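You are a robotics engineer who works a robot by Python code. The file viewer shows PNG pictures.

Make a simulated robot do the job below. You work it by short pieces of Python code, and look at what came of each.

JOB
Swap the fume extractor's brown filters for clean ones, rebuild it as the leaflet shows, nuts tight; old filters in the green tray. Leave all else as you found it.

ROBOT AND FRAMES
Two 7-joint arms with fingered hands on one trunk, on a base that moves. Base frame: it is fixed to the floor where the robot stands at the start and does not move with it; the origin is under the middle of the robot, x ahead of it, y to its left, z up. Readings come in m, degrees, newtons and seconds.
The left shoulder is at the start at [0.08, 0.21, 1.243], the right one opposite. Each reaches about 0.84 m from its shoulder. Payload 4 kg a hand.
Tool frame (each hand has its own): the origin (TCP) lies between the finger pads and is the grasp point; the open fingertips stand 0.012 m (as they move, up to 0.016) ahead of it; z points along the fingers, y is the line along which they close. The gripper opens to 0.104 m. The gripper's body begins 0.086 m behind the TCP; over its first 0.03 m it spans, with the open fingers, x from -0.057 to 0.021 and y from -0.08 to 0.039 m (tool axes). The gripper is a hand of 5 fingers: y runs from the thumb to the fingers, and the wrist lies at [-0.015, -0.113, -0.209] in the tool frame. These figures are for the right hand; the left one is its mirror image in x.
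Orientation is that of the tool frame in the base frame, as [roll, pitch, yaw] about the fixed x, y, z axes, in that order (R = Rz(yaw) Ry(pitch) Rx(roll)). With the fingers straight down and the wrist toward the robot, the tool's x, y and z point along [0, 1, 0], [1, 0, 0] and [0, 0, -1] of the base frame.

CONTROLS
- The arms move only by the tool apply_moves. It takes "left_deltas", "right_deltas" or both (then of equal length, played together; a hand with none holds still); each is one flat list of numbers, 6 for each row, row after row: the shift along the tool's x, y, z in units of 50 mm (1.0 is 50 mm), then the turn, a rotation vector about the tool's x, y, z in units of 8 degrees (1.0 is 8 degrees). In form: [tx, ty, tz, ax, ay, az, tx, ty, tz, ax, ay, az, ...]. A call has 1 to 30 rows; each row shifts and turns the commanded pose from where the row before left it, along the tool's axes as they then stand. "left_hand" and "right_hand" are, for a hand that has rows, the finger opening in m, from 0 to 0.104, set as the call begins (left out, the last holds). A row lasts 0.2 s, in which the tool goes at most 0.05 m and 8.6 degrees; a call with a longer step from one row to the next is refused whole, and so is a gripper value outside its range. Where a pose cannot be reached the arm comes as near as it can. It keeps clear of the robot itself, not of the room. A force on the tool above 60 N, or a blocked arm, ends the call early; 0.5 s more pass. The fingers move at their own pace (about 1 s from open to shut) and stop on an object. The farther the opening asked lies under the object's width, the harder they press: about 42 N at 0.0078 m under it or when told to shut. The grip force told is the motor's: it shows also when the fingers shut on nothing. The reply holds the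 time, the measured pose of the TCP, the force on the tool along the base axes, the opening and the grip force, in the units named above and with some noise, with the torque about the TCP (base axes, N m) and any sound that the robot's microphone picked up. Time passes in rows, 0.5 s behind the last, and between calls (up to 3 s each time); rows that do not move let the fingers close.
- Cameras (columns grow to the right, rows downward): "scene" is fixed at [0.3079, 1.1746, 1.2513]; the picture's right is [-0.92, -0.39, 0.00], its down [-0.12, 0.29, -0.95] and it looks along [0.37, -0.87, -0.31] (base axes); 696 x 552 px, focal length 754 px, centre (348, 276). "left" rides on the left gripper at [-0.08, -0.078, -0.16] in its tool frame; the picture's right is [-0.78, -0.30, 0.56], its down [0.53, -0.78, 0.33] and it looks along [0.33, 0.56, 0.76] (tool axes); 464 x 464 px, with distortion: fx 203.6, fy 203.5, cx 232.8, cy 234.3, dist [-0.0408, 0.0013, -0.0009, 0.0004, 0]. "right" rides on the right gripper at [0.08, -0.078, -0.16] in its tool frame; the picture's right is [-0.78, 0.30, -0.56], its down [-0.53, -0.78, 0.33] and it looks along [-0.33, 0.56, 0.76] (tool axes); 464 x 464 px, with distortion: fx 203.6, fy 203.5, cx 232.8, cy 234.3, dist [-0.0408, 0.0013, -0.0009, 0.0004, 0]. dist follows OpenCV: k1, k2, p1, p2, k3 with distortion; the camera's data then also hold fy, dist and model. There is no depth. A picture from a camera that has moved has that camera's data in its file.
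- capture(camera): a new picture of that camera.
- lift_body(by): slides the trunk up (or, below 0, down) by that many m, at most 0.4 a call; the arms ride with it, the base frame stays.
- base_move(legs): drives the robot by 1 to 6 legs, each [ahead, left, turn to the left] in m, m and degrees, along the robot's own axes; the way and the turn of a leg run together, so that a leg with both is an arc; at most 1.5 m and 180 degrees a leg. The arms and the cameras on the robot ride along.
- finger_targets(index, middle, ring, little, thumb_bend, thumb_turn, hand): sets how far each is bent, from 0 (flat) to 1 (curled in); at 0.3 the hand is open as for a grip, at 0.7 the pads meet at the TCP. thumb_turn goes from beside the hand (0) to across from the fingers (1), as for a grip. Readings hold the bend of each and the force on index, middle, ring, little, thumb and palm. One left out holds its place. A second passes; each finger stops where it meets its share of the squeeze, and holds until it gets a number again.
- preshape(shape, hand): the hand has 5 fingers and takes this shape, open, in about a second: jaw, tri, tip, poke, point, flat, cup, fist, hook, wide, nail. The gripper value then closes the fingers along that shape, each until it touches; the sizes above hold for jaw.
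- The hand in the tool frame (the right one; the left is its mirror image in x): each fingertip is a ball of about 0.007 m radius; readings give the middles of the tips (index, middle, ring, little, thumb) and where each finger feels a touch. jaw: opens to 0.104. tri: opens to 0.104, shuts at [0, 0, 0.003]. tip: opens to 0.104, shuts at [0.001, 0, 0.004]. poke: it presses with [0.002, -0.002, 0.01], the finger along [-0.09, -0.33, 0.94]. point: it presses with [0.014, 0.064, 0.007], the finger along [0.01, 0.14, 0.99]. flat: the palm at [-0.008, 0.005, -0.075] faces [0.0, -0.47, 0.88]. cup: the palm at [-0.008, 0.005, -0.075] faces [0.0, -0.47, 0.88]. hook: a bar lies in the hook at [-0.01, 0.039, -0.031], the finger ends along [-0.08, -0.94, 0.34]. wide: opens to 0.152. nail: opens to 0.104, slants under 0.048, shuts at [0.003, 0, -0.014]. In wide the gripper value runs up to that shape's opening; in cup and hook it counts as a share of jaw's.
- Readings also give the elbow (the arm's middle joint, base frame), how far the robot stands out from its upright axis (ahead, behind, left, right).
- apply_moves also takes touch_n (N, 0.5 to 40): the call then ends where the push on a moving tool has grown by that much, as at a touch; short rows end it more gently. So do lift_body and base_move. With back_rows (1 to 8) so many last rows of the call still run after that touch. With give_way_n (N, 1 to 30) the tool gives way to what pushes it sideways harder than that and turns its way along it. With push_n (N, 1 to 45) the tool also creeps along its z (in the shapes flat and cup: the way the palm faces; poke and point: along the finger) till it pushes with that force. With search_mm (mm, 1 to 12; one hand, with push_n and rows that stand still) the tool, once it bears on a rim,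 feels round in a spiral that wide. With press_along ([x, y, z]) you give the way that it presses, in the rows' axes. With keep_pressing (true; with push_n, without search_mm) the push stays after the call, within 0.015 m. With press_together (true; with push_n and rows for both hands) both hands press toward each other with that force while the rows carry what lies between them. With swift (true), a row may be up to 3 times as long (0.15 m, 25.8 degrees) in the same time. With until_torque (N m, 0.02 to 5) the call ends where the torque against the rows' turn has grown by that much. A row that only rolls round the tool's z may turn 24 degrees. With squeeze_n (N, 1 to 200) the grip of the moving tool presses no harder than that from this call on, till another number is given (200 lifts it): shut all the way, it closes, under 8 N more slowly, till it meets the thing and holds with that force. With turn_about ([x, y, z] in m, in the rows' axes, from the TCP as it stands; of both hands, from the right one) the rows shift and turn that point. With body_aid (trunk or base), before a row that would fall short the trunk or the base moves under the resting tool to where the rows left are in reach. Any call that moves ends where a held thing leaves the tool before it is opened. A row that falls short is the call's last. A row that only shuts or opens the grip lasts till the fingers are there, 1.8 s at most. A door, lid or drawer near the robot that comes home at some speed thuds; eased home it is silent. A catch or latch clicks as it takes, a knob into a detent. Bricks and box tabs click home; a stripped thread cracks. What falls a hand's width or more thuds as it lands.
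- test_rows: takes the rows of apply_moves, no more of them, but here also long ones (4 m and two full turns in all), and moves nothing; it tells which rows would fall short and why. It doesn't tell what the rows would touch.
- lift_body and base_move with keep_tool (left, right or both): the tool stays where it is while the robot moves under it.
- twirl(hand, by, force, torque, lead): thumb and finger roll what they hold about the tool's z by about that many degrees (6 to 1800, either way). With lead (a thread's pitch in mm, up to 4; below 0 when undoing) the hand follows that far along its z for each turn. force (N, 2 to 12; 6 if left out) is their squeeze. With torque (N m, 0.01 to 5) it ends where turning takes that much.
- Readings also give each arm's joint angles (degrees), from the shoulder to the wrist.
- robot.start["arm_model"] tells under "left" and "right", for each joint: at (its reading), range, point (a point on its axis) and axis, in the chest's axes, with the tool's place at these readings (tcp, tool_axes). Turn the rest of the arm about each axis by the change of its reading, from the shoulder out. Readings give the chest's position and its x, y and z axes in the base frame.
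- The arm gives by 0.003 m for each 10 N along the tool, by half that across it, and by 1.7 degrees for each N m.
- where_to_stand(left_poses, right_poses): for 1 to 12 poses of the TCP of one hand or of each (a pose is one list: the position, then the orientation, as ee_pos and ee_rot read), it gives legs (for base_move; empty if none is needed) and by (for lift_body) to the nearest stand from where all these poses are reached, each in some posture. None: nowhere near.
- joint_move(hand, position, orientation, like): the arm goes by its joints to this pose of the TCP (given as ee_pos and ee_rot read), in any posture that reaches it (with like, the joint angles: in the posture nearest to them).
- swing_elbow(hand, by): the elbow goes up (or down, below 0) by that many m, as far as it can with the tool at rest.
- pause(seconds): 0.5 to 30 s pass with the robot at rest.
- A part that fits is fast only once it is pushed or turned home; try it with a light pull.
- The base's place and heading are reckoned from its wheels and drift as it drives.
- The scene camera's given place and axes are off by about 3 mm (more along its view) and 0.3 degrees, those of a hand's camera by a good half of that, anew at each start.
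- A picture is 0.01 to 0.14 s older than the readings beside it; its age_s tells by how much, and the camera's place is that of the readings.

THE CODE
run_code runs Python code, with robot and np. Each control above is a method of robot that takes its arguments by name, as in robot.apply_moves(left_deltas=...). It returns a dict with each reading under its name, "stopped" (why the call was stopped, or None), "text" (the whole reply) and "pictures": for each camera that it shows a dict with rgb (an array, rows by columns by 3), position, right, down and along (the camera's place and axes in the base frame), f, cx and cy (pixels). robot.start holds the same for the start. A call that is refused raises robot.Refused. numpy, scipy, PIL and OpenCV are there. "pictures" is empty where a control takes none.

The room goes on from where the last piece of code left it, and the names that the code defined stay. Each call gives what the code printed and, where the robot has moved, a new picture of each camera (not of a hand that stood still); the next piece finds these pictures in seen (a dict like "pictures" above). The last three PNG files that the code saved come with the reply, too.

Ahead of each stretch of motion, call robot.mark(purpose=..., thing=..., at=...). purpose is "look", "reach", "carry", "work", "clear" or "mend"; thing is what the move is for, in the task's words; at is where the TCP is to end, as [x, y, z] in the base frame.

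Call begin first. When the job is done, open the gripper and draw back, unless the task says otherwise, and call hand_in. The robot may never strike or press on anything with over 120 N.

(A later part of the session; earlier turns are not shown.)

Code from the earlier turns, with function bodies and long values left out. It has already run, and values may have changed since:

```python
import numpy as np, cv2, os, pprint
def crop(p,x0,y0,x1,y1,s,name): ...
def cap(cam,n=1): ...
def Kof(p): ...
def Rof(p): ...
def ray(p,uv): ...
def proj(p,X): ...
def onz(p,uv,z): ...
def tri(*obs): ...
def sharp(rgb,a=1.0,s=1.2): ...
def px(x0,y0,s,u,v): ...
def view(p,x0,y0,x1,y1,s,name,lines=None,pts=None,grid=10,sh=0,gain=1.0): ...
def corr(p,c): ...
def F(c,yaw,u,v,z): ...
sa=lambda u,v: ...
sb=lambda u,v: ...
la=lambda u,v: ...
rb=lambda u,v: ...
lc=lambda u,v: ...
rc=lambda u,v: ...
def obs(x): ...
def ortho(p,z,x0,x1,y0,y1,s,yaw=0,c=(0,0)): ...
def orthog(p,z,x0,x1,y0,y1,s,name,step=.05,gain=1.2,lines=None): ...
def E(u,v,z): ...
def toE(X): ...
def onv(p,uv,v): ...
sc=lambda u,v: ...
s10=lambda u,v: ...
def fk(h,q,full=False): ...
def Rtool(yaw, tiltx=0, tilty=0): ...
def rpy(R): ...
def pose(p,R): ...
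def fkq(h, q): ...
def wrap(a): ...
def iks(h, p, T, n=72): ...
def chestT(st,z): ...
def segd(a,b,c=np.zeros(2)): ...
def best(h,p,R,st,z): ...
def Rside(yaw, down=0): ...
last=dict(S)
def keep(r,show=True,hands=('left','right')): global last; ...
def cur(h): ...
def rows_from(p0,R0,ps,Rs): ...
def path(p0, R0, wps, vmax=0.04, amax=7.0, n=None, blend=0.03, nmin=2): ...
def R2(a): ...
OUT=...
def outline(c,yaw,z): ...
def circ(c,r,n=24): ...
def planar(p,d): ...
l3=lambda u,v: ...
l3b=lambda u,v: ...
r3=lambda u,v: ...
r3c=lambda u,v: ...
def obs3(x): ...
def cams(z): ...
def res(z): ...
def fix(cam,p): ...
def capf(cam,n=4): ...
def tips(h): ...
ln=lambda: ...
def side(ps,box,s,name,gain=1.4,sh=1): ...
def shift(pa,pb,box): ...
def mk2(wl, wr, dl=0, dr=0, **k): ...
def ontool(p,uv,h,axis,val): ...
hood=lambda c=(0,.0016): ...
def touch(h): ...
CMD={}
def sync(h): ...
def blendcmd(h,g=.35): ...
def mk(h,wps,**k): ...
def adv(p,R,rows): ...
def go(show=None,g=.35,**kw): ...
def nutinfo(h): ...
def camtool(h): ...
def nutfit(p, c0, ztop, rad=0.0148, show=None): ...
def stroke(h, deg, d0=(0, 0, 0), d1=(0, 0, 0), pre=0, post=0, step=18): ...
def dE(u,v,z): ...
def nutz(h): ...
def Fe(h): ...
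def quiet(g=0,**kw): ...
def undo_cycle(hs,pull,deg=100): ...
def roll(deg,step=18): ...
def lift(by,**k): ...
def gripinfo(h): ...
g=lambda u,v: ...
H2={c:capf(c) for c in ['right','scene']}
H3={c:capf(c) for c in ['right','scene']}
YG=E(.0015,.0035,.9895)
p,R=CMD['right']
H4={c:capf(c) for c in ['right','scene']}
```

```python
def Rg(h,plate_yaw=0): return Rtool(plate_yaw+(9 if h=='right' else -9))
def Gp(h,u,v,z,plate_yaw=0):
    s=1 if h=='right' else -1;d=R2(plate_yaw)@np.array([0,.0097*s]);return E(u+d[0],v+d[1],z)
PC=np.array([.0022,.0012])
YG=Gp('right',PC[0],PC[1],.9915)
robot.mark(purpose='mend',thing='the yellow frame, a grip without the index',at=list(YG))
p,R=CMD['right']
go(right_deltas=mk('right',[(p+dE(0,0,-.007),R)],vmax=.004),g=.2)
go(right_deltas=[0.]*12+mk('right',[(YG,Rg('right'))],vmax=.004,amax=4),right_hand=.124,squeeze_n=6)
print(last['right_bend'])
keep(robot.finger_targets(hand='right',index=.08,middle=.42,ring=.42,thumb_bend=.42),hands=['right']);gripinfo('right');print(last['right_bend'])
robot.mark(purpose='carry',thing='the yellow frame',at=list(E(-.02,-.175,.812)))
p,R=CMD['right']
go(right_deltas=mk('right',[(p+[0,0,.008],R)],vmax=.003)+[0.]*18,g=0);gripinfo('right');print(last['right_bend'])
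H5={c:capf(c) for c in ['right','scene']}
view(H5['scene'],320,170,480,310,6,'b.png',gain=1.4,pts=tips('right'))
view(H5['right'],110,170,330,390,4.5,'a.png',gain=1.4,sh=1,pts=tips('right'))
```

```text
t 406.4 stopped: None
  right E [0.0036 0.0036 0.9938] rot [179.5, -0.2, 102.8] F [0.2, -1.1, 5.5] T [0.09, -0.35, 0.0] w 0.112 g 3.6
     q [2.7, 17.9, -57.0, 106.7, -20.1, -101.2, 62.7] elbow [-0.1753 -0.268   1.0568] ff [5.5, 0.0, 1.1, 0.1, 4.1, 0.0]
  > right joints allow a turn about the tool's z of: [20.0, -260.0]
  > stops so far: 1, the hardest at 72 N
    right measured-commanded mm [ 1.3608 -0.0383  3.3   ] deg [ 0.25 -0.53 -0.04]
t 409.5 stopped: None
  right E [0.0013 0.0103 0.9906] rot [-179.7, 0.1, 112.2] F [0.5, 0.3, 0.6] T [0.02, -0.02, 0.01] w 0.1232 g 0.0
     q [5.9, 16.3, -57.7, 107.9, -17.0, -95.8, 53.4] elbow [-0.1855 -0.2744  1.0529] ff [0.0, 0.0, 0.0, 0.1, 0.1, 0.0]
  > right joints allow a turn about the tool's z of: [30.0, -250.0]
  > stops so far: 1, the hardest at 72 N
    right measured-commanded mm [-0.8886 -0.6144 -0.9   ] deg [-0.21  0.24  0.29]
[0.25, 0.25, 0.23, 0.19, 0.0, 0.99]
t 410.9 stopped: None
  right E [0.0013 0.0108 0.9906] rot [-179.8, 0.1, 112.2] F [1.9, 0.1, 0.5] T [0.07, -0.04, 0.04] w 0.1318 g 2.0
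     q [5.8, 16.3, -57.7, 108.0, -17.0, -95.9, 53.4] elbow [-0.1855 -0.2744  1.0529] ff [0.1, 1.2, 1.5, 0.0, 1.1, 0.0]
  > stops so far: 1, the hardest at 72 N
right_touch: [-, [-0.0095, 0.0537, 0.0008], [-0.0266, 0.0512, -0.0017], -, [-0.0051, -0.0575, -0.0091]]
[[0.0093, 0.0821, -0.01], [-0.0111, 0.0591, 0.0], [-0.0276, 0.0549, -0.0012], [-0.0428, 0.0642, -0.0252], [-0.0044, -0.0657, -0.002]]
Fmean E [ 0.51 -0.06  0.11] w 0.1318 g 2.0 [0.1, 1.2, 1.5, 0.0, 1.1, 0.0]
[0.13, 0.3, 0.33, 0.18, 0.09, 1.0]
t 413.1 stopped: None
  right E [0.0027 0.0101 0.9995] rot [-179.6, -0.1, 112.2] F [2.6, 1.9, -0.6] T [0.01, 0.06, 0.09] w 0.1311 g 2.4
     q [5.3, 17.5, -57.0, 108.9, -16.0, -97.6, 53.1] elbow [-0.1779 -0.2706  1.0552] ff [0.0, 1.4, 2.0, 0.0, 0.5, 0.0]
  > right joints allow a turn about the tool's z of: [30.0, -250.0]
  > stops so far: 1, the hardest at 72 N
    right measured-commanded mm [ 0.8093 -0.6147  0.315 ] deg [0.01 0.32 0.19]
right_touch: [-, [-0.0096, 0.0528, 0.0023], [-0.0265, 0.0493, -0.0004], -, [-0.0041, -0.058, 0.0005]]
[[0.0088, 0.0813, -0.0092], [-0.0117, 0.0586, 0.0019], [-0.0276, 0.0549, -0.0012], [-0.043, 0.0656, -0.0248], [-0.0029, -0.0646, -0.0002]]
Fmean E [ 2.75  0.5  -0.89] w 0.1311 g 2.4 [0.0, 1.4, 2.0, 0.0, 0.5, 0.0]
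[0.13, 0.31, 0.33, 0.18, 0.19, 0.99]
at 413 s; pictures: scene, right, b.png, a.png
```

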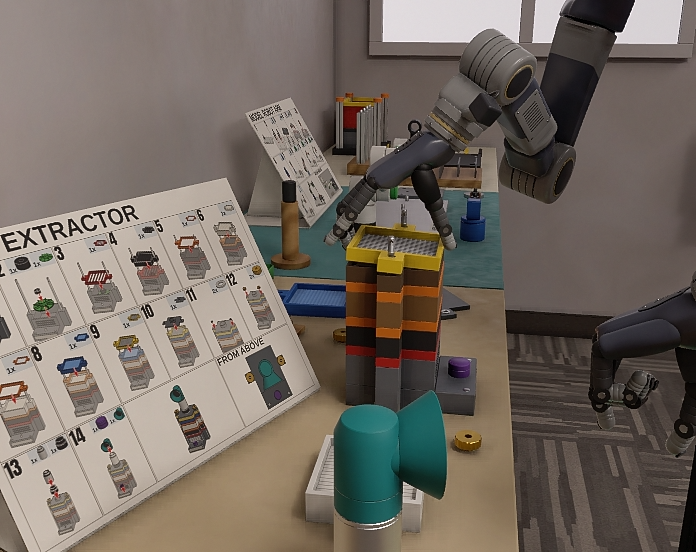

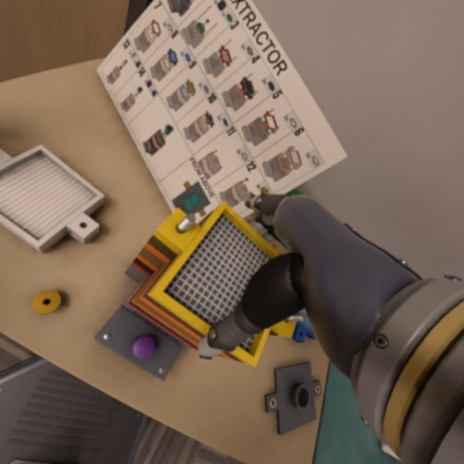

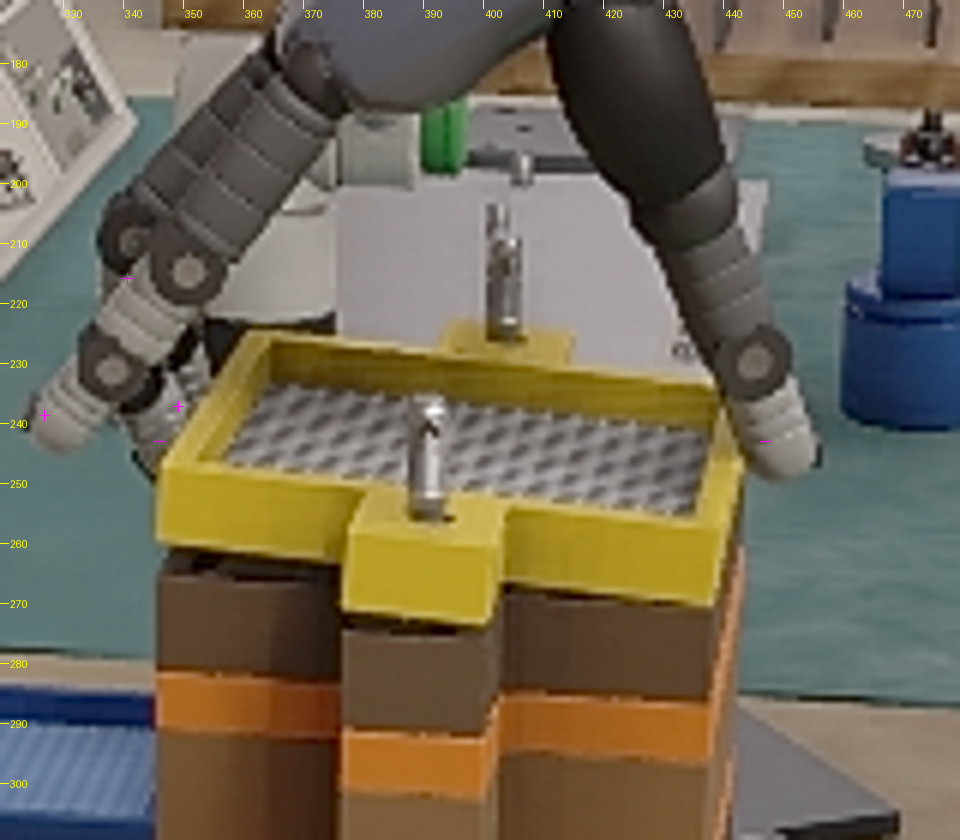

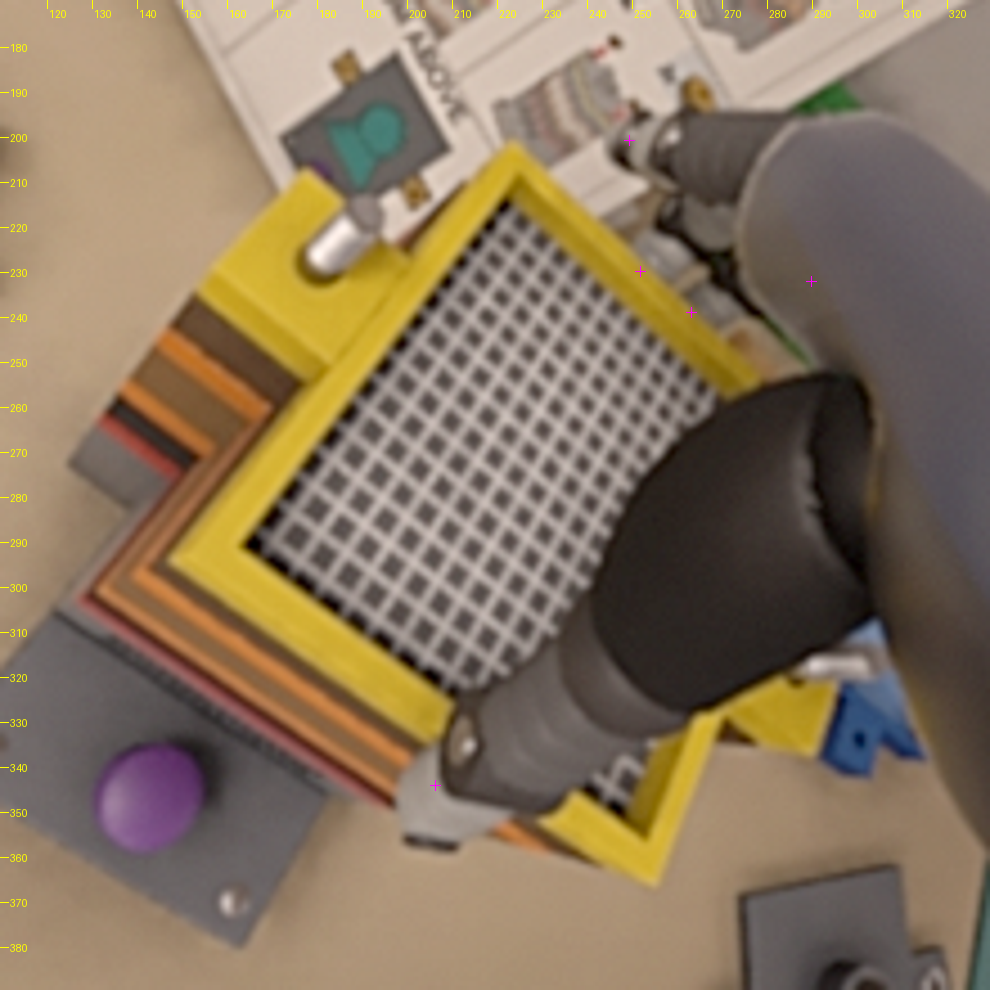

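```python
robot.mark(purpose='mend',thing='the yellow frame, a grip without the index',at=list(YG))
p,R=CMD['right']
YG=Gp('right',PC[0]+.001,PC[1],.9915)
go(right_deltas=mk('right',[(YG,Rg('right'))],vmax=.004),right_hand=.122,g=.2)
go(right_deltas=[0.]*18,right_hand=.10,squeeze_n=6,g=0);gripinfo('right');print(last['right_bend'])
keep(robot.finger_targets(hand='right',index=.12,middle=.45,ring=.45),hands=['right']);gripinfo('right');print(last['right_bend'])
robot.mark(purpose='carry',thing='the yellow frame',at=list(E(-.02,-.175,.812)))
p,R=CMD['right']
go(right_deltas=mk('right',[(p+[0,0,.008],R)],vmax=.003)+[0.]*18,g=0);gripinfo('right');print(last['right_bend'])
H6={c:capf(c) for c in ['right','scene']}
view(H6['scene'],320,170,480,310,6,'b.png',gain=1.4,pts=tips('right'))
```

```text
t 414.3 stopped: None
  right E [0.0033 0.0111 0.9907] rot [-179.6, 0.0, 112.2] F [0.2, 0.5, 0.5] T [0.01, 0.0, -0.03] w 0.1244 g 0.1
     q [5.7, 16.6, -57.3, 107.7, -16.7, -95.8, 53.3] elbow [-0.1847 -0.2728  1.0493] ff [0.1, 0.1, 0.0, 0.0, 0.1, 0.0]
  > right joints allow a turn about the tool's z of: [30.0, -250.0]
  > stops so far: 1, the hardest at 72 N
    right measured-commanded mm [ 0.134   0.1531 -0.8   ] deg [-0.15  0.37  0.29]
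t 415.5 stopped: None
  right E [0.0023 0.0104 0.9926] rot [-179.8, -0.1, 112.0] F [-0.8, -0.1, 3.4] T [0.01, 0.02, -0.07] w 0.1235 g 4.6
     q [5.5, 16.9, -57.0, 107.8, -16.4, -96.2, 53.4] elbow [-0.1822 -0.272   1.0536] ff [7.0, 0.5, 0.2, 0.1, 8.3, 0.1]
  > right joints allow a turn about the tool's z of: [30.0, -250.0]
  > stops so far: 1, the hardest at 72 N
    right measured-commanded mm [-0.9712 -0.5537  1.26  ] deg [0.05 0.15 0.03]
right_touch: [[0.0068, 0.0546, -0.0068], -, -, -, [0.0006, -0.0568, -0.007]]
[[0.0054, 0.064, -0.0003], [-0.0108, 0.059, 0.0024], [-0.0285, 0.0565, 0.001], [-0.0429, 0.0552, -0.0177], [0.0012, -0.0664, -0.0016]]
Fmean E [-0.31  0.12  3.17] w 0.1235 g 4.6 [7.0, 0.5, 0.2, 0.1, 8.3, 0.1]
[0.26, 0.3, 0.32, 0.33, 0.0, 1.0]
t 416.3 stopped: None
  right E [0.005  0.0111 0.9918] rot [-179.8, 0.0, 112.1] F [3.2, 1.4, 1.9] T [0.03, -0.06, 0.08] w 0.1183 g 2.3
     q [5.7, 16.6, -57.3, 107.7, -16.8, -95.7, 53.2] elbow [-0.1825 -0.2727  1.0507] ff [0.1, 2.2, 1.9, 0.1, 0.6, 0.0]
  > stops so far: 1, the hardest at 72 N
right_touch: [-, [-0.011, 0.0509, 0.0053], [-0.027, 0.0482, 0.0013], -, [0.0003, -0.0592, -0.008]]
[[0.0079, 0.0652, 0.0001], [-0.0098, 0.0563, 0.0042], [-0.0294, 0.0533, 0.0009], [-0.0429, 0.0552, -0.0177], [0.0011, -0.0672, -0.002]]
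Fmean E [1.82 1.09 2.36] w 0.1183 g 2.3 [0.1, 2.2, 1.9, 0.1, 0.6, 0.0]
[0.24, 0.32, 0.35, 0.33, 0.18, 1.0]
t 417.8 stopped: stopped in row 6 (right hand): the held thing left the tool; the commanded pose is now the measured one
  right E [0.0053 0.0115 0.9962] rot [-179.7, 0.0, 112.1] F [3.2, 1.4, -1.2] T [-0.02, 0.08, 0.05] w 0.1242 g 2.4
     q [5.2, 17.6, -56.7, 108.1, -15.9, -96.8, 53.1] elbow [-0.1779 -0.2715  1.0543] ff [0.0, 2.0, 1.9, 0.0, 0.7, 0.0]
  > right joints allow a turn about the tool's z of: [30.0, -250.0]
  > stops so far: 1, the hardest at 72 N
  > stopped in row 6 (right hand): the held thing left the tool; the commanded pose is now the measured one
right_touch: [-, [-0.0107, 0.05, 0.0035], [-0.028, 0.0472, 0.002], -, [-0.0003, -0.0611, -0.0022]]
[[0.0079, 0.0718, -0.0036], [-0.0125, 0.0554, 0.0048], [-0.0289, 0.0521, 0.0019], [-0.0429, 0.0552, -0.0177], [0.0011, -0.0672, -0.002]]
Fmean E [1.82 1.09 2.36] w 0.1242 g 2.4 [0.0, 2.0, 1.9, 0.0, 0.7, 0.0]
[0.2, 0.33, 0.35, 0.33, 0.35, 1.0]
at 418 s; pictures: scene, right, b.png
```

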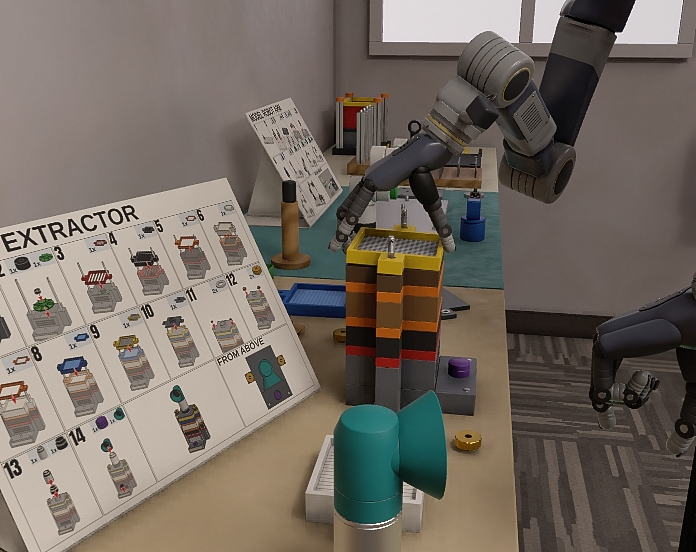

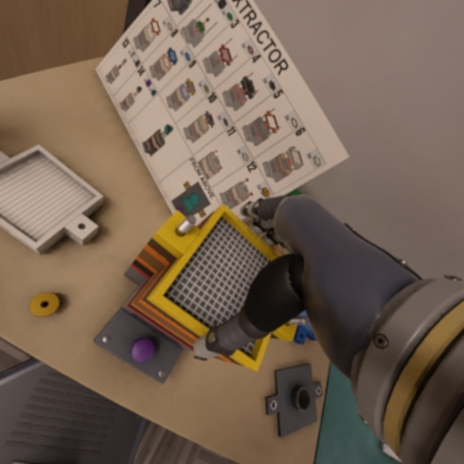

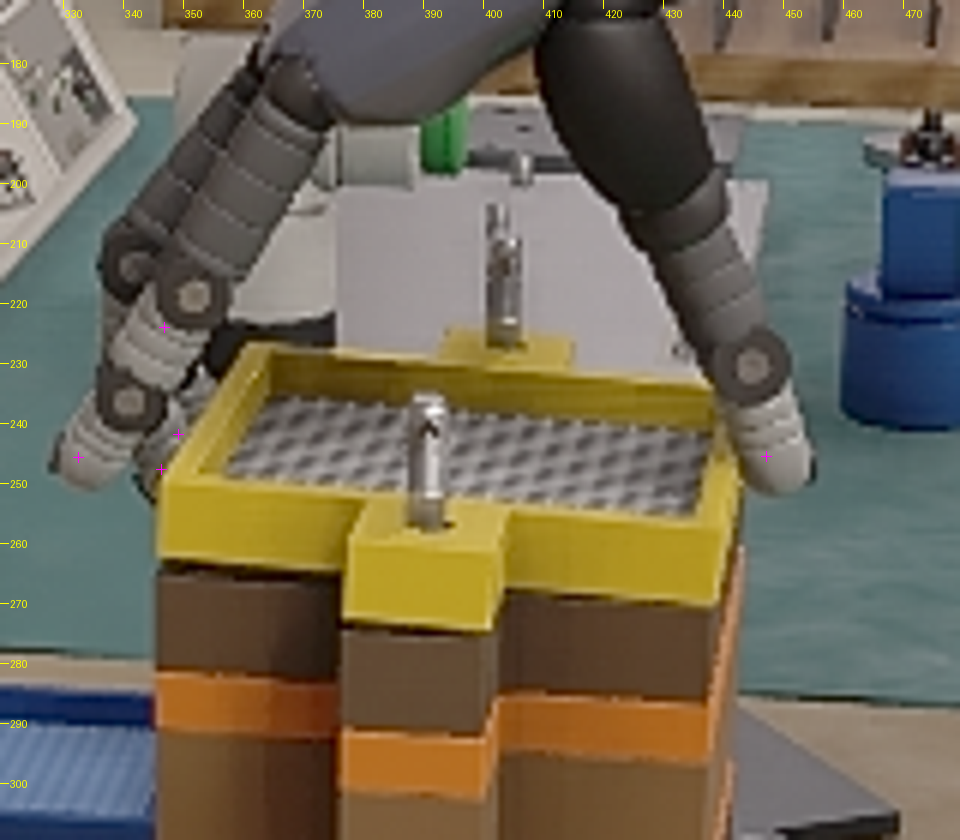

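```python
def Rg(h,plate_yaw=0): return Rtool(plate_yaw+(9 if h=='right' else -9),tiltx=4.5)
GC={'right':np.array([-.0098,.011,-.003]),'left':np.array([.0098,.011,-.003])}
def Gp(h,u,v,z,plate_yaw=0): return E(u,v,z)-Rg(h,plate_yaw)@GC[h]
OPEN=dict(index=.10,middle=.19,ring=.19,little=.14,thumb_bend=.28,thumb_turn=1.)
YG=Gp('right',PC[0],PC[1],.999-.008)
robot.mark(purpose='mend',thing='the yellow frame, a grip with the thumb bent',at=list(YG))
p,R=CMD['right']
go(right_deltas=mk('right',[(p+dE(-.002,0,-.004),R)],vmax=.004),g=.2)
keep(robot.finger_targets(hand='right',**OPEN),show=False);print(last['right_bend'],np.array(last['right_fingertips']))
go(right_deltas=mk('right',[(YG,Rg('right'))],vmax=.004,amax=2)+[0.]*12,touch_n=5);gripinfo('right');print(last['right_bend'])
print([toE(t) for t in tips('right')])
H7={c:capf(c) for c in ['right','scene']}
view(H7['scene'],310,170,480,310,6,'b.png',gain=1.4,pts=tips('right'))
```

```text
t 418.6 stopped: None
  right E [0.0044 0.0127 0.9915] rot [-179.8, 0.0, 112.1] F [5.6, 1.3, 0.2] T [0.0, 0.01, 0.08] w 0.1285 g 2.9
     q [5.3, 16.8, -57.0, 107.9, -16.8, -96.1, 53.3] elbow [-0.1827 -0.2701  1.0545] ff [0.1, 2.8, 2.8, 0.1, 0.7, 0.0]
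  > right joints allow a turn about the tool's z of: [30.0, -250.0]
  > stops so far: 1, the hardest at 72 N
    right measured-commanded mm [ 1.1289  1.123  -0.7   ] deg [ 0.04 -0.09 -0.  ]
[0.13, 0.23, 0.25, 0.25, 0.13, 0.96] [[ 0.0086  0.0815 -0.0092]
 [-0.0113  0.0721  0.0006]
 [-0.0304  0.0671 -0.0033]
 [-0.0458  0.0599 -0.021 ]
 [ 0.0029 -0.0628  0.0004]]
t 422.0 stopped: None
  right E [-0.0102  0.0084  0.9873] rot [-175.6, 0.2, 112.0] F [-0.6, 0.6, 0.3] T [-0.05, -0.11, 0.02] w 0.1305 g 0.4
     q [4.1, 17.5, -55.7, 107.9, -13.0, -99.6, 53.5] elbow [-0.1799 -0.2689  1.0547] ff [0.0, 0.1, 0.1, 1.4, 0.0, 0.0]
  > right joints allow a turn about the tool's z of: [30.0, -240.0]
  > stops so far: 1, the hardest at 72 N
    right measured-commanded mm [ 0.1979 -0.7169 -1.5723] deg [-0.15 -0.17  0.09]
right_touch: [-, -, -, [-0.0461, 0.0553, -0.0156], -]
[[0.0096, 0.0859, -0.0139], [-0.0123, 0.0778, 0.0006], [-0.0288, 0.0734, -0.0046], [-0.0459, 0.0544, -0.0181], [0.002, -0.0574, 0.0014]]
Fmean E [-0.05  0.34  2.53] w 0.1305 g 0.4 [0.0, 0.1, 0.1, 1.4, 0.0, 0.0]
[0.1, 0.19, 0.2, 0.32, 0.33, 0.98]
[array([0.0739, 0.0316, 0.9945]), array([0.0683, 0.0085, 0.9808]), array([ 0.067 , -0.0084,  0.9864]), array([ 0.052 , -0.0281,  1.0013]), array([-0.0671,  0.0013,  0.9903])]
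at 422 s; pictures: scene, right, b.png
```

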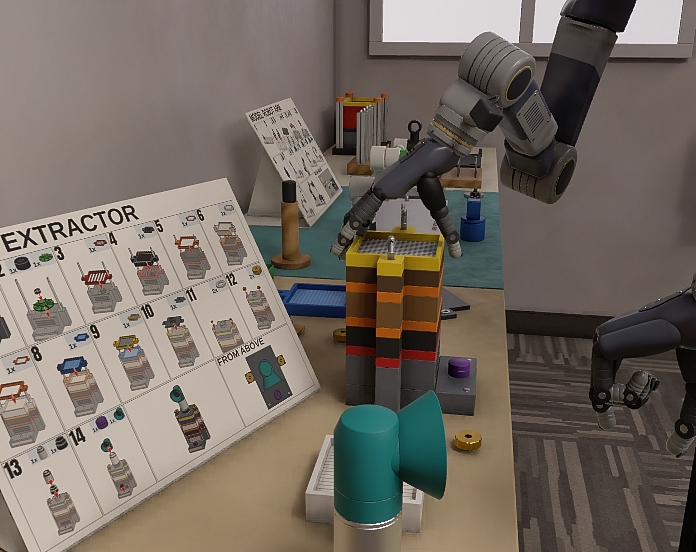

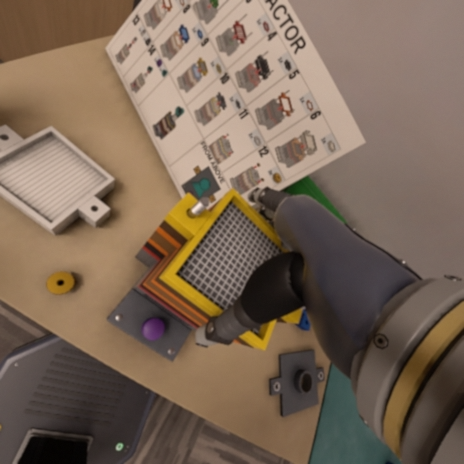

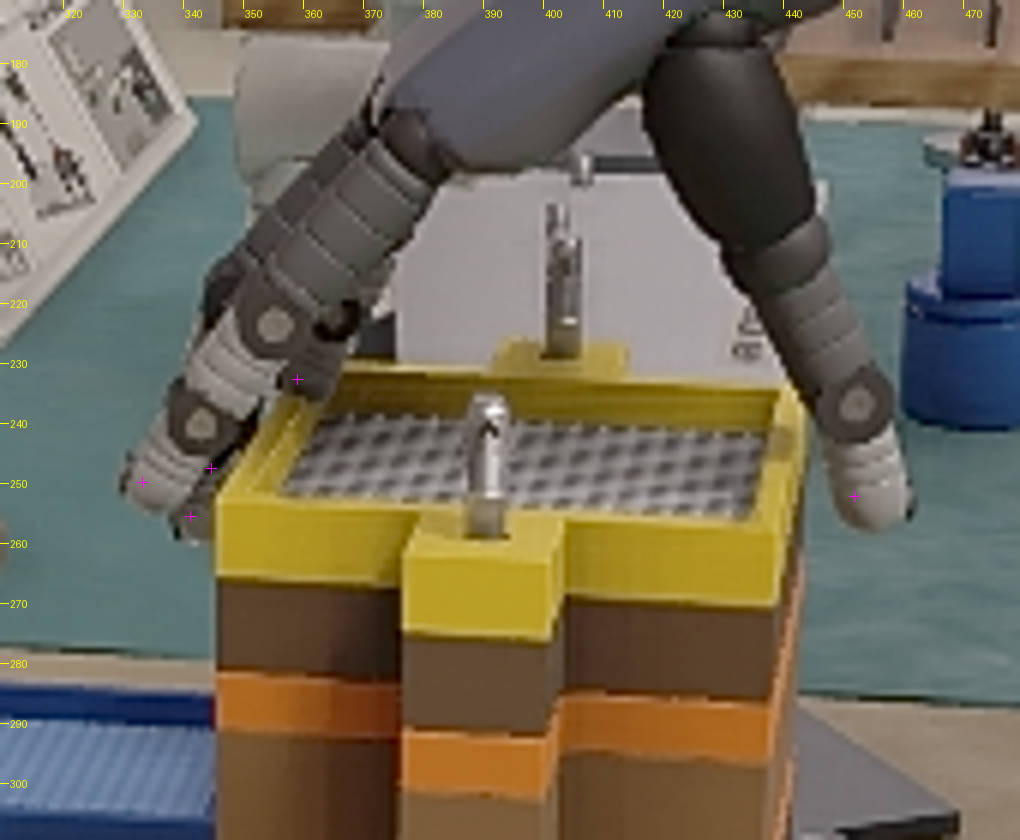

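```python
def Rg(h,plate_yaw=0): return Rtool(plate_yaw+(10 if h=='right' else -10),tiltx=0.5)
GC={'right':np.array([-.009,.009,.001]),'left':np.array([.009,.009,.001])}
YG=Gp('right',PC[0],PC[1],.999-.008)
go(right_deltas=mk('right',[(YG,Rg('right'))],vmax=.004,amax=2)+[0.]*18,squeeze_n=8);gripinfo('right');print(last['right_bend'])
keep(robot.finger_targets(hand='right',middle=.40,ring=.40,thumb_bend=.52),hands=['right']);gripinfo('right');print(last['right_bend'])
go(right_deltas=[0.]*18,g=0);gripinfo('right');print(last['right_bend'])
H8={c:capf(c) for c in ['right','scene']}
view(H8['scene'],310,170,480,310,6,'b.png',gain=1.4,pts=tips('right'))
```

```text
t 423.9 stopped: None
  right E [-0.0101  0.0087  0.9934] rot [-179.5, 0.0, 112.8] F [-0.5, 0.0, -0.6] T [-0.03, 0.01, 0.02] w 0.1245 g 0.1
     q [5.5, 14.6, -57.6, 109.9, -18.0, -96.7, 52.4] elbow [-0.1931 -0.272   1.049 ] ff [0.0, 0.1, 0.1, 0.1, 0.0, 0.0]
  > right joints allow a turn about the tool's z of: [30.0, -250.0]
  > stops so far: 1, the hardest at 72 N
    right measured-commanded mm [-1.9145  0.2006  1.3215] deg [-0.    0.   -0.11]
None
[[0.0089, 0.0809, -0.0088], [-0.0111, 0.0776, -0.0004], [-0.0299, 0.0754, -0.0059], [-0.0459, 0.0635, -0.0224], [0.002, -0.0574, 0.0014]]
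Fmean E [-0.21  0.27 -0.18] w 0.1245 g 0.1 [0.0, 0.1, 0.1, 0.1, 0.0, 0.0]
[0.12, 0.19, 0.19, 0.21, 0.33, 1.0]
t 425.2 stopped: None
  right E [-0.0078  0.009   0.9946] rot [-179.8, -0.2, 112.9] F [4.2, 1.8, 0.4] T [0.01, -0.03, 0.1] w 0.1278 g 2.3
     q [5.6, 14.7, -57.5, 109.9, -18.1, -96.5, 52.2] elbow [-0.1931 -0.272   1.049 ] ff [0.0, 2.3, 2.1, 0.0, 0.0, 0.1]
  > stops so far: 1, the hardest at 72 N
right_touch: [-, [-0.0107, 0.0626, 0.0031], [-0.0292, 0.0593, -0.0046], -, -]
[[0.0092, 0.0847, -0.0122], [-0.011, 0.0681, 0.0027], [-0.0287, 0.0646, -0.0014], [-0.0465, 0.0631, -0.0229], [0.0031, -0.0576, 0.0022]]
Fmean E [2.26 0.26 0.34] w 0.1278 g 2.3 [0.0, 2.3, 2.1, 0.0, 0.0, 0.1]
[0.1, 0.25, 0.26, 0.2, 0.33, 0.97]
t 426.2 stopped: None
  right E [-0.0078  0.009   0.9946] rot [-179.8, -0.2, 112.9] F [3.7, 1.8, 0.9] T [0.02, -0.04, 0.06] w 0.1274 g 2.6
     q [5.6, 14.7, -57.5, 109.9, -18.1, -96.5, 52.2] elbow [-0.1931 -0.272   1.049 ] ff [0.1, 2.2, 2.0, 0.0, 0.1, 0.0]
  > right joints allow a turn about the tool's z of: [30.0, -250.0]
  > stops so far: 1, the hardest at 72 N
    right measured-commanded mm [1.0787 0.4185 2.059 ] deg [ 0.3  -0.2   0.03]
right_touch: [-, [-0.0098, 0.0627, 0.0029], [-0.028, 0.0599, -0.0048], -, -]
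[[0.0092, 0.0847, -0.0122], [-0.011, 0.0681, 0.0027], [-0.0287, 0.0646, -0.0014], [-0.0475, 0.0635, -0.024], [0.0031, -0.0576, 0.0022]]
Fmean E [4.07 0.79 0.85] w 0.1274 g 2.6 [0.1, 2.2, 2.0, 0.0, 0.1, 0.0]
[0.11, 0.25, 0.26, 0.2, 0.33, 0.97]
at 426 s; pictures: scene, right, b.png
```

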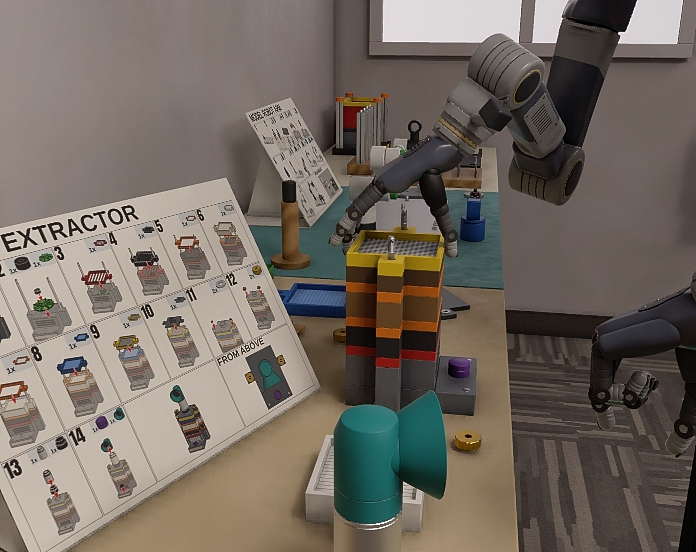

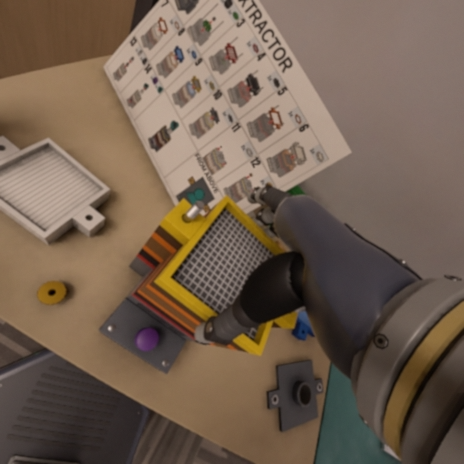

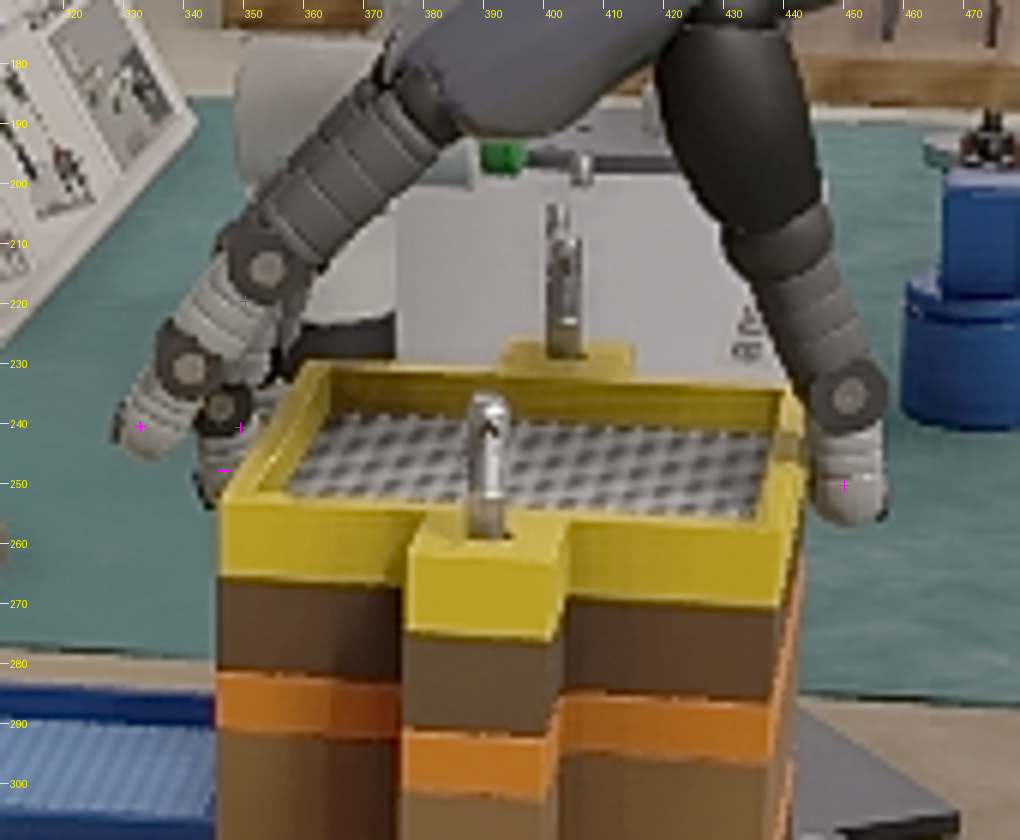

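```python
r=robot.finger_targets(hand='right',thumb_bend=.55);keep(r,hands=['right']);gripinfo('right');print(last['right_bend'])
print([l for l in r['text'].split('\n') if not l.startswith('left_')])
H9={c:capf(c) for c in ['right','scene']}
view(H9['scene'],310,170,480,310,6,'b.png',gain=1.4,pts=tips('right'))
```

```text
t 427.5 stopped: None
  right E [-0.0079  0.0088  0.9946] rot [-179.8, -0.2, 112.9] F [4.8, 1.0, 0.8] T [0.04, -0.03, 0.06] w 0.1249 g 2.3
     q [5.6, 14.7, -57.5, 109.9, -18.1, -96.5, 52.2] elbow [-0.1931 -0.272   1.049 ] ff [0.0, 2.2, 2.1, 0.0, 0.0, 0.0]
  > stops so far: 1, the hardest at 72 N
right_touch: [-, [-0.01, 0.0632, 0.0028], [-0.0274, 0.0595, -0.0049], -, -]
[[0.0083, 0.0831, -0.0103], [-0.011, 0.0681, 0.0027], [-0.0273, 0.0651, -0.0017], [-0.0475, 0.0635, -0.024], [-0.0002, -0.0562, 0.0016]]
Fmean E [4.44 0.66 0.44] w 0.1249 g 2.3 [0.0, 2.2, 2.1, 0.0, 0.0, 0.0]
[0.11, 0.25, 0.26, 0.2, 0.33, 0.98]
['time_s: 427.5', 'right_ee_pos: [0.5861, 0.326, 0.9946]', 'right_ee_rot: [-179.8, -0.2, 112.9]', 'right_contact_force: [4.8, 1.0, 0.8]', 'right_mean force: [4.18, 1.64, 0.44]', 'right_ft_torque: [0.04, -0.03, 0.06]', 'right_gripper_width: 0.1249', 'right_grasp_force: 2.3', 'right_shape: fingers', 'right_bend: [0.11, 0.25, 0.26, 0.2, 0.33, 0.98]', 'right_finger forces: [0.0, 2.2, 2.1, 0.0, 0.0, 0.0]', 'right_fingertips: [[0.0083, 0.0831, -0.0103], [-0.011, 0.0681, 0.0027], [-0.0273, 0.0651, -0.0017], [-0.0475, 0.0635, -0.024], [-0.0002, -0.0562, 0.0016]]', 'right_touch: [-, [-0.01, 0.0632, 0.0028], [-0.0274, 0.0595, -0.0049], -, -]', 'right_joint angles: [5.6, 14.7, -57.5, 109.9, -18.1, -96.5, 52.2]', 'right_elbow: [0.4683, 0.0109, 1.049]', 'trunk travel left (down, up): [-0.718, 0.122]', 'robot x, y, heading: [0.2345, 0.1494, 26.9]', 'stands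 out: [0.487, 0.27, 0.557, 0.304]', 'chest position: [0.236, 0.1532, 1.3431]', 'chest axes: [[0.8898, 0.4564, -0.002], [-0.4564, 0.8898, -0.0012], [0.0012, 0.0019, 1.0]]', 'stops so far: 1, the hardest at 72 N']
at 427 s; pictures: scene, b.png
```

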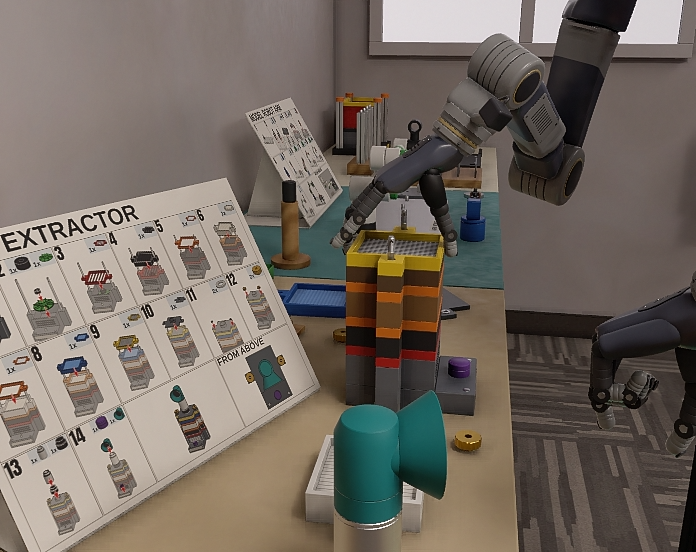

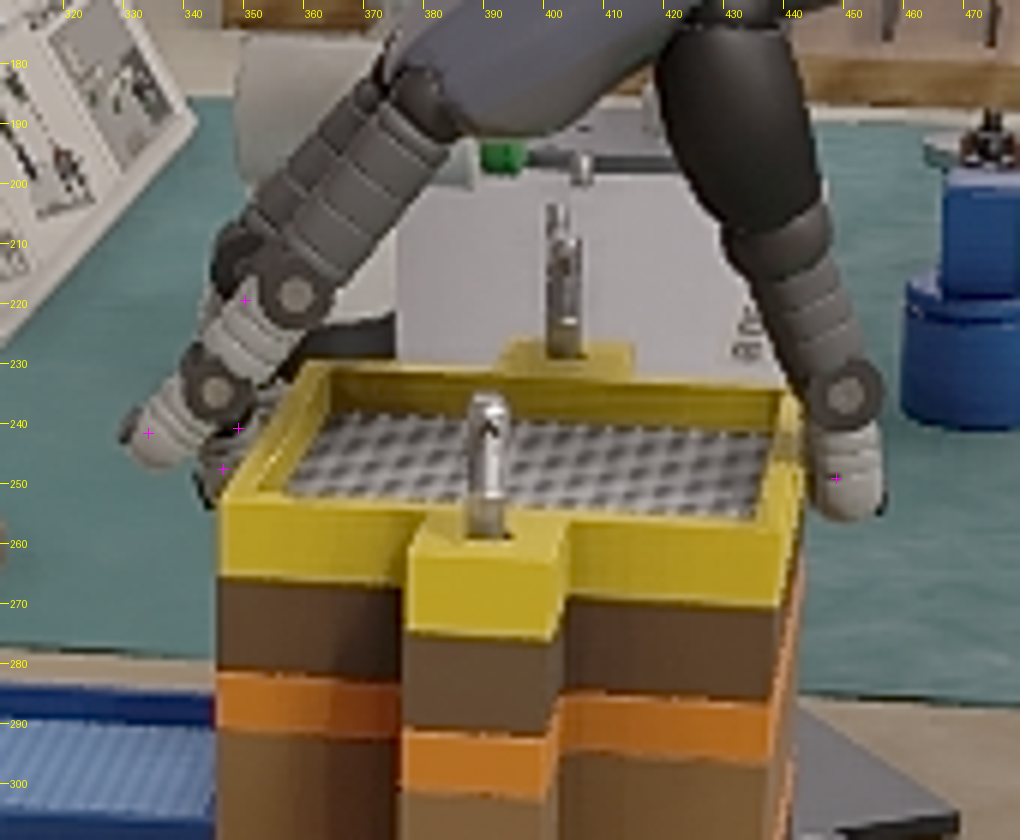

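```python
import inspect
print(OPEN, OUT)
ps=capf('scene',4);pr=capf('right',4)
view(ps,300,140,500,330,4,'a.png');view(pr,0,0,464,464,2,'b.png');view(ps,0,0,696,552,1.5,'c.png')
```

```text
{'index': 0.1, 'middle': 0.19, 'ring': 0.19, 'little': 0.14, 'thumb_bend': 0.28, 'thumb_turn': 1.0} [[-0.055 -0.055]
 [-0.055  0.055]
 [-0.014  0.055]
 [-0.014  0.083]
 [ 0.014  0.083]
 [ 0.014  0.055]
 [ 0.055  0.055]
 [ 0.055 -0.055]
 [ 0.014 -0.055]
 [ 0.014 -0.083]
 [-0.014 -0.083]
 [-0.014 -0.055]
 [-0.055 -0.055]]
at 427 s; pictures: a.png, b.png, c.png
```

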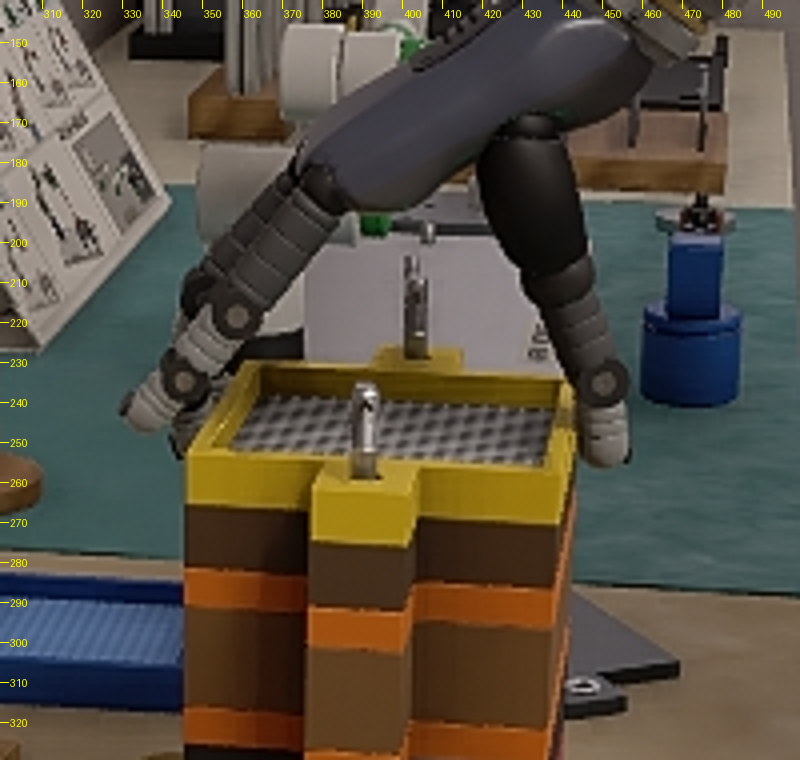

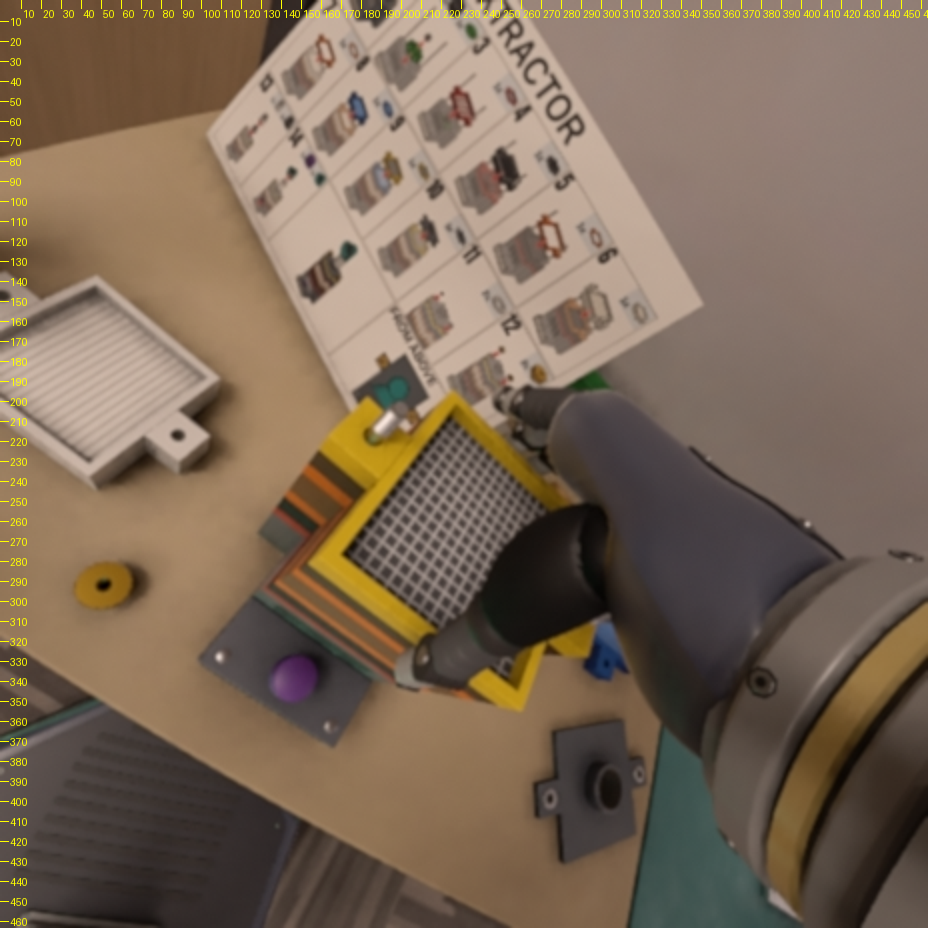

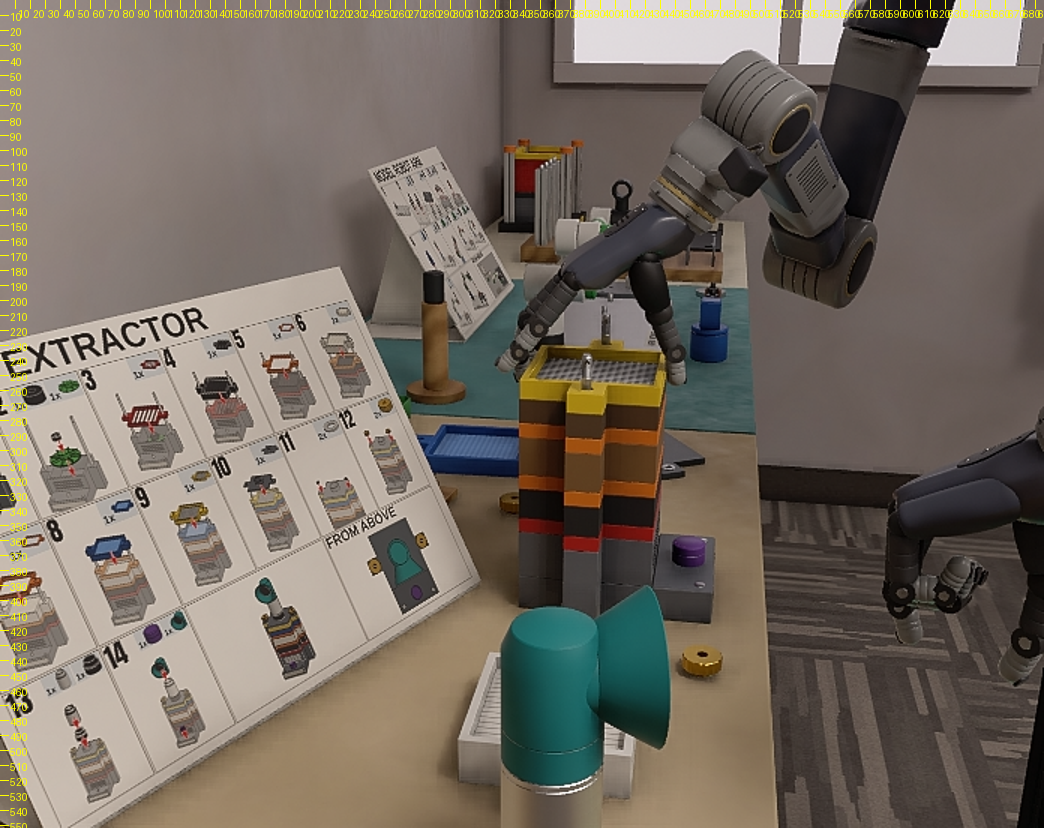

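```python
p,R=CMD['right']
tg=p+dE(.004,0,-.002)
robot.mark(purpose='mend',thing='the yellow frame, thumb onto its front face',at=list(tg))
go(right_deltas=mk('right',[(tg,R)],vmax=.002)+[0.]*24,g=0);gripinfo('right');print(last['right_bend'])
print([toE(t) for t in tips('right')])
H10={c:capf(c) for c in ['right','scene']}
view(H10['scene'],310,170,480,310,6,'b.png',gain=1.4,pts=tips('right'))
```

```text
t 429.2 stopped: None
  right E [-0.0061  0.0074  0.993 ] rot [-179.6, 0.0, 112.8] F [1.5, 0.3, 1.1] T [0.01, -0.07, -0.01] w 0.1275 g 1.6
     q [5.7, 14.8, -57.4, 109.5, -17.9, -96.1, 52.1] elbow [-0.1931 -0.272   1.049 ] ff [0.0, 1.4, 1.0, 0.0, 0.8, 0.0]
  > right joints allow a turn about the tool's z of: [30.0, -250.0]
  > stops so far: 1, the hardest at 72 N
    right measured-commanded mm [-1.24  -1.198  2.459] deg [ 0.04 -0.09 -0.07]
right_touch: [-, [-0.0099, 0.0605, 0.004], [-0.0288, 0.0584, -0.0048], -, [-0.0017, -0.0489, -0.0073]]
[[0.0097, 0.0839, -0.0119], [-0.0104, 0.0672, 0.0044], [-0.0282, 0.0639, -0.0005], [-0.0475, 0.0635, -0.024], [-0.0004, -0.0571, 0.0024]]
Fmean E [1.95 0.19 1.54] w 0.1275 g 1.6 [0.0, 1.4, 1.0, 0.0, 0.8, 0.0]
[0.11, 0.25, 0.27, 0.2, 0.33, 0.98]
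[array([0.0749, 0.0314, 1.0043]), array([0.0618, 0.0087, 0.9881]), array([ 0.0617, -0.0094,  0.9931]), array([ 0.0647, -0.0285,  1.0166]), array([-0.0623, -0.0028,  0.991 ])]
at 429 s; pictures: scene, b.png
```

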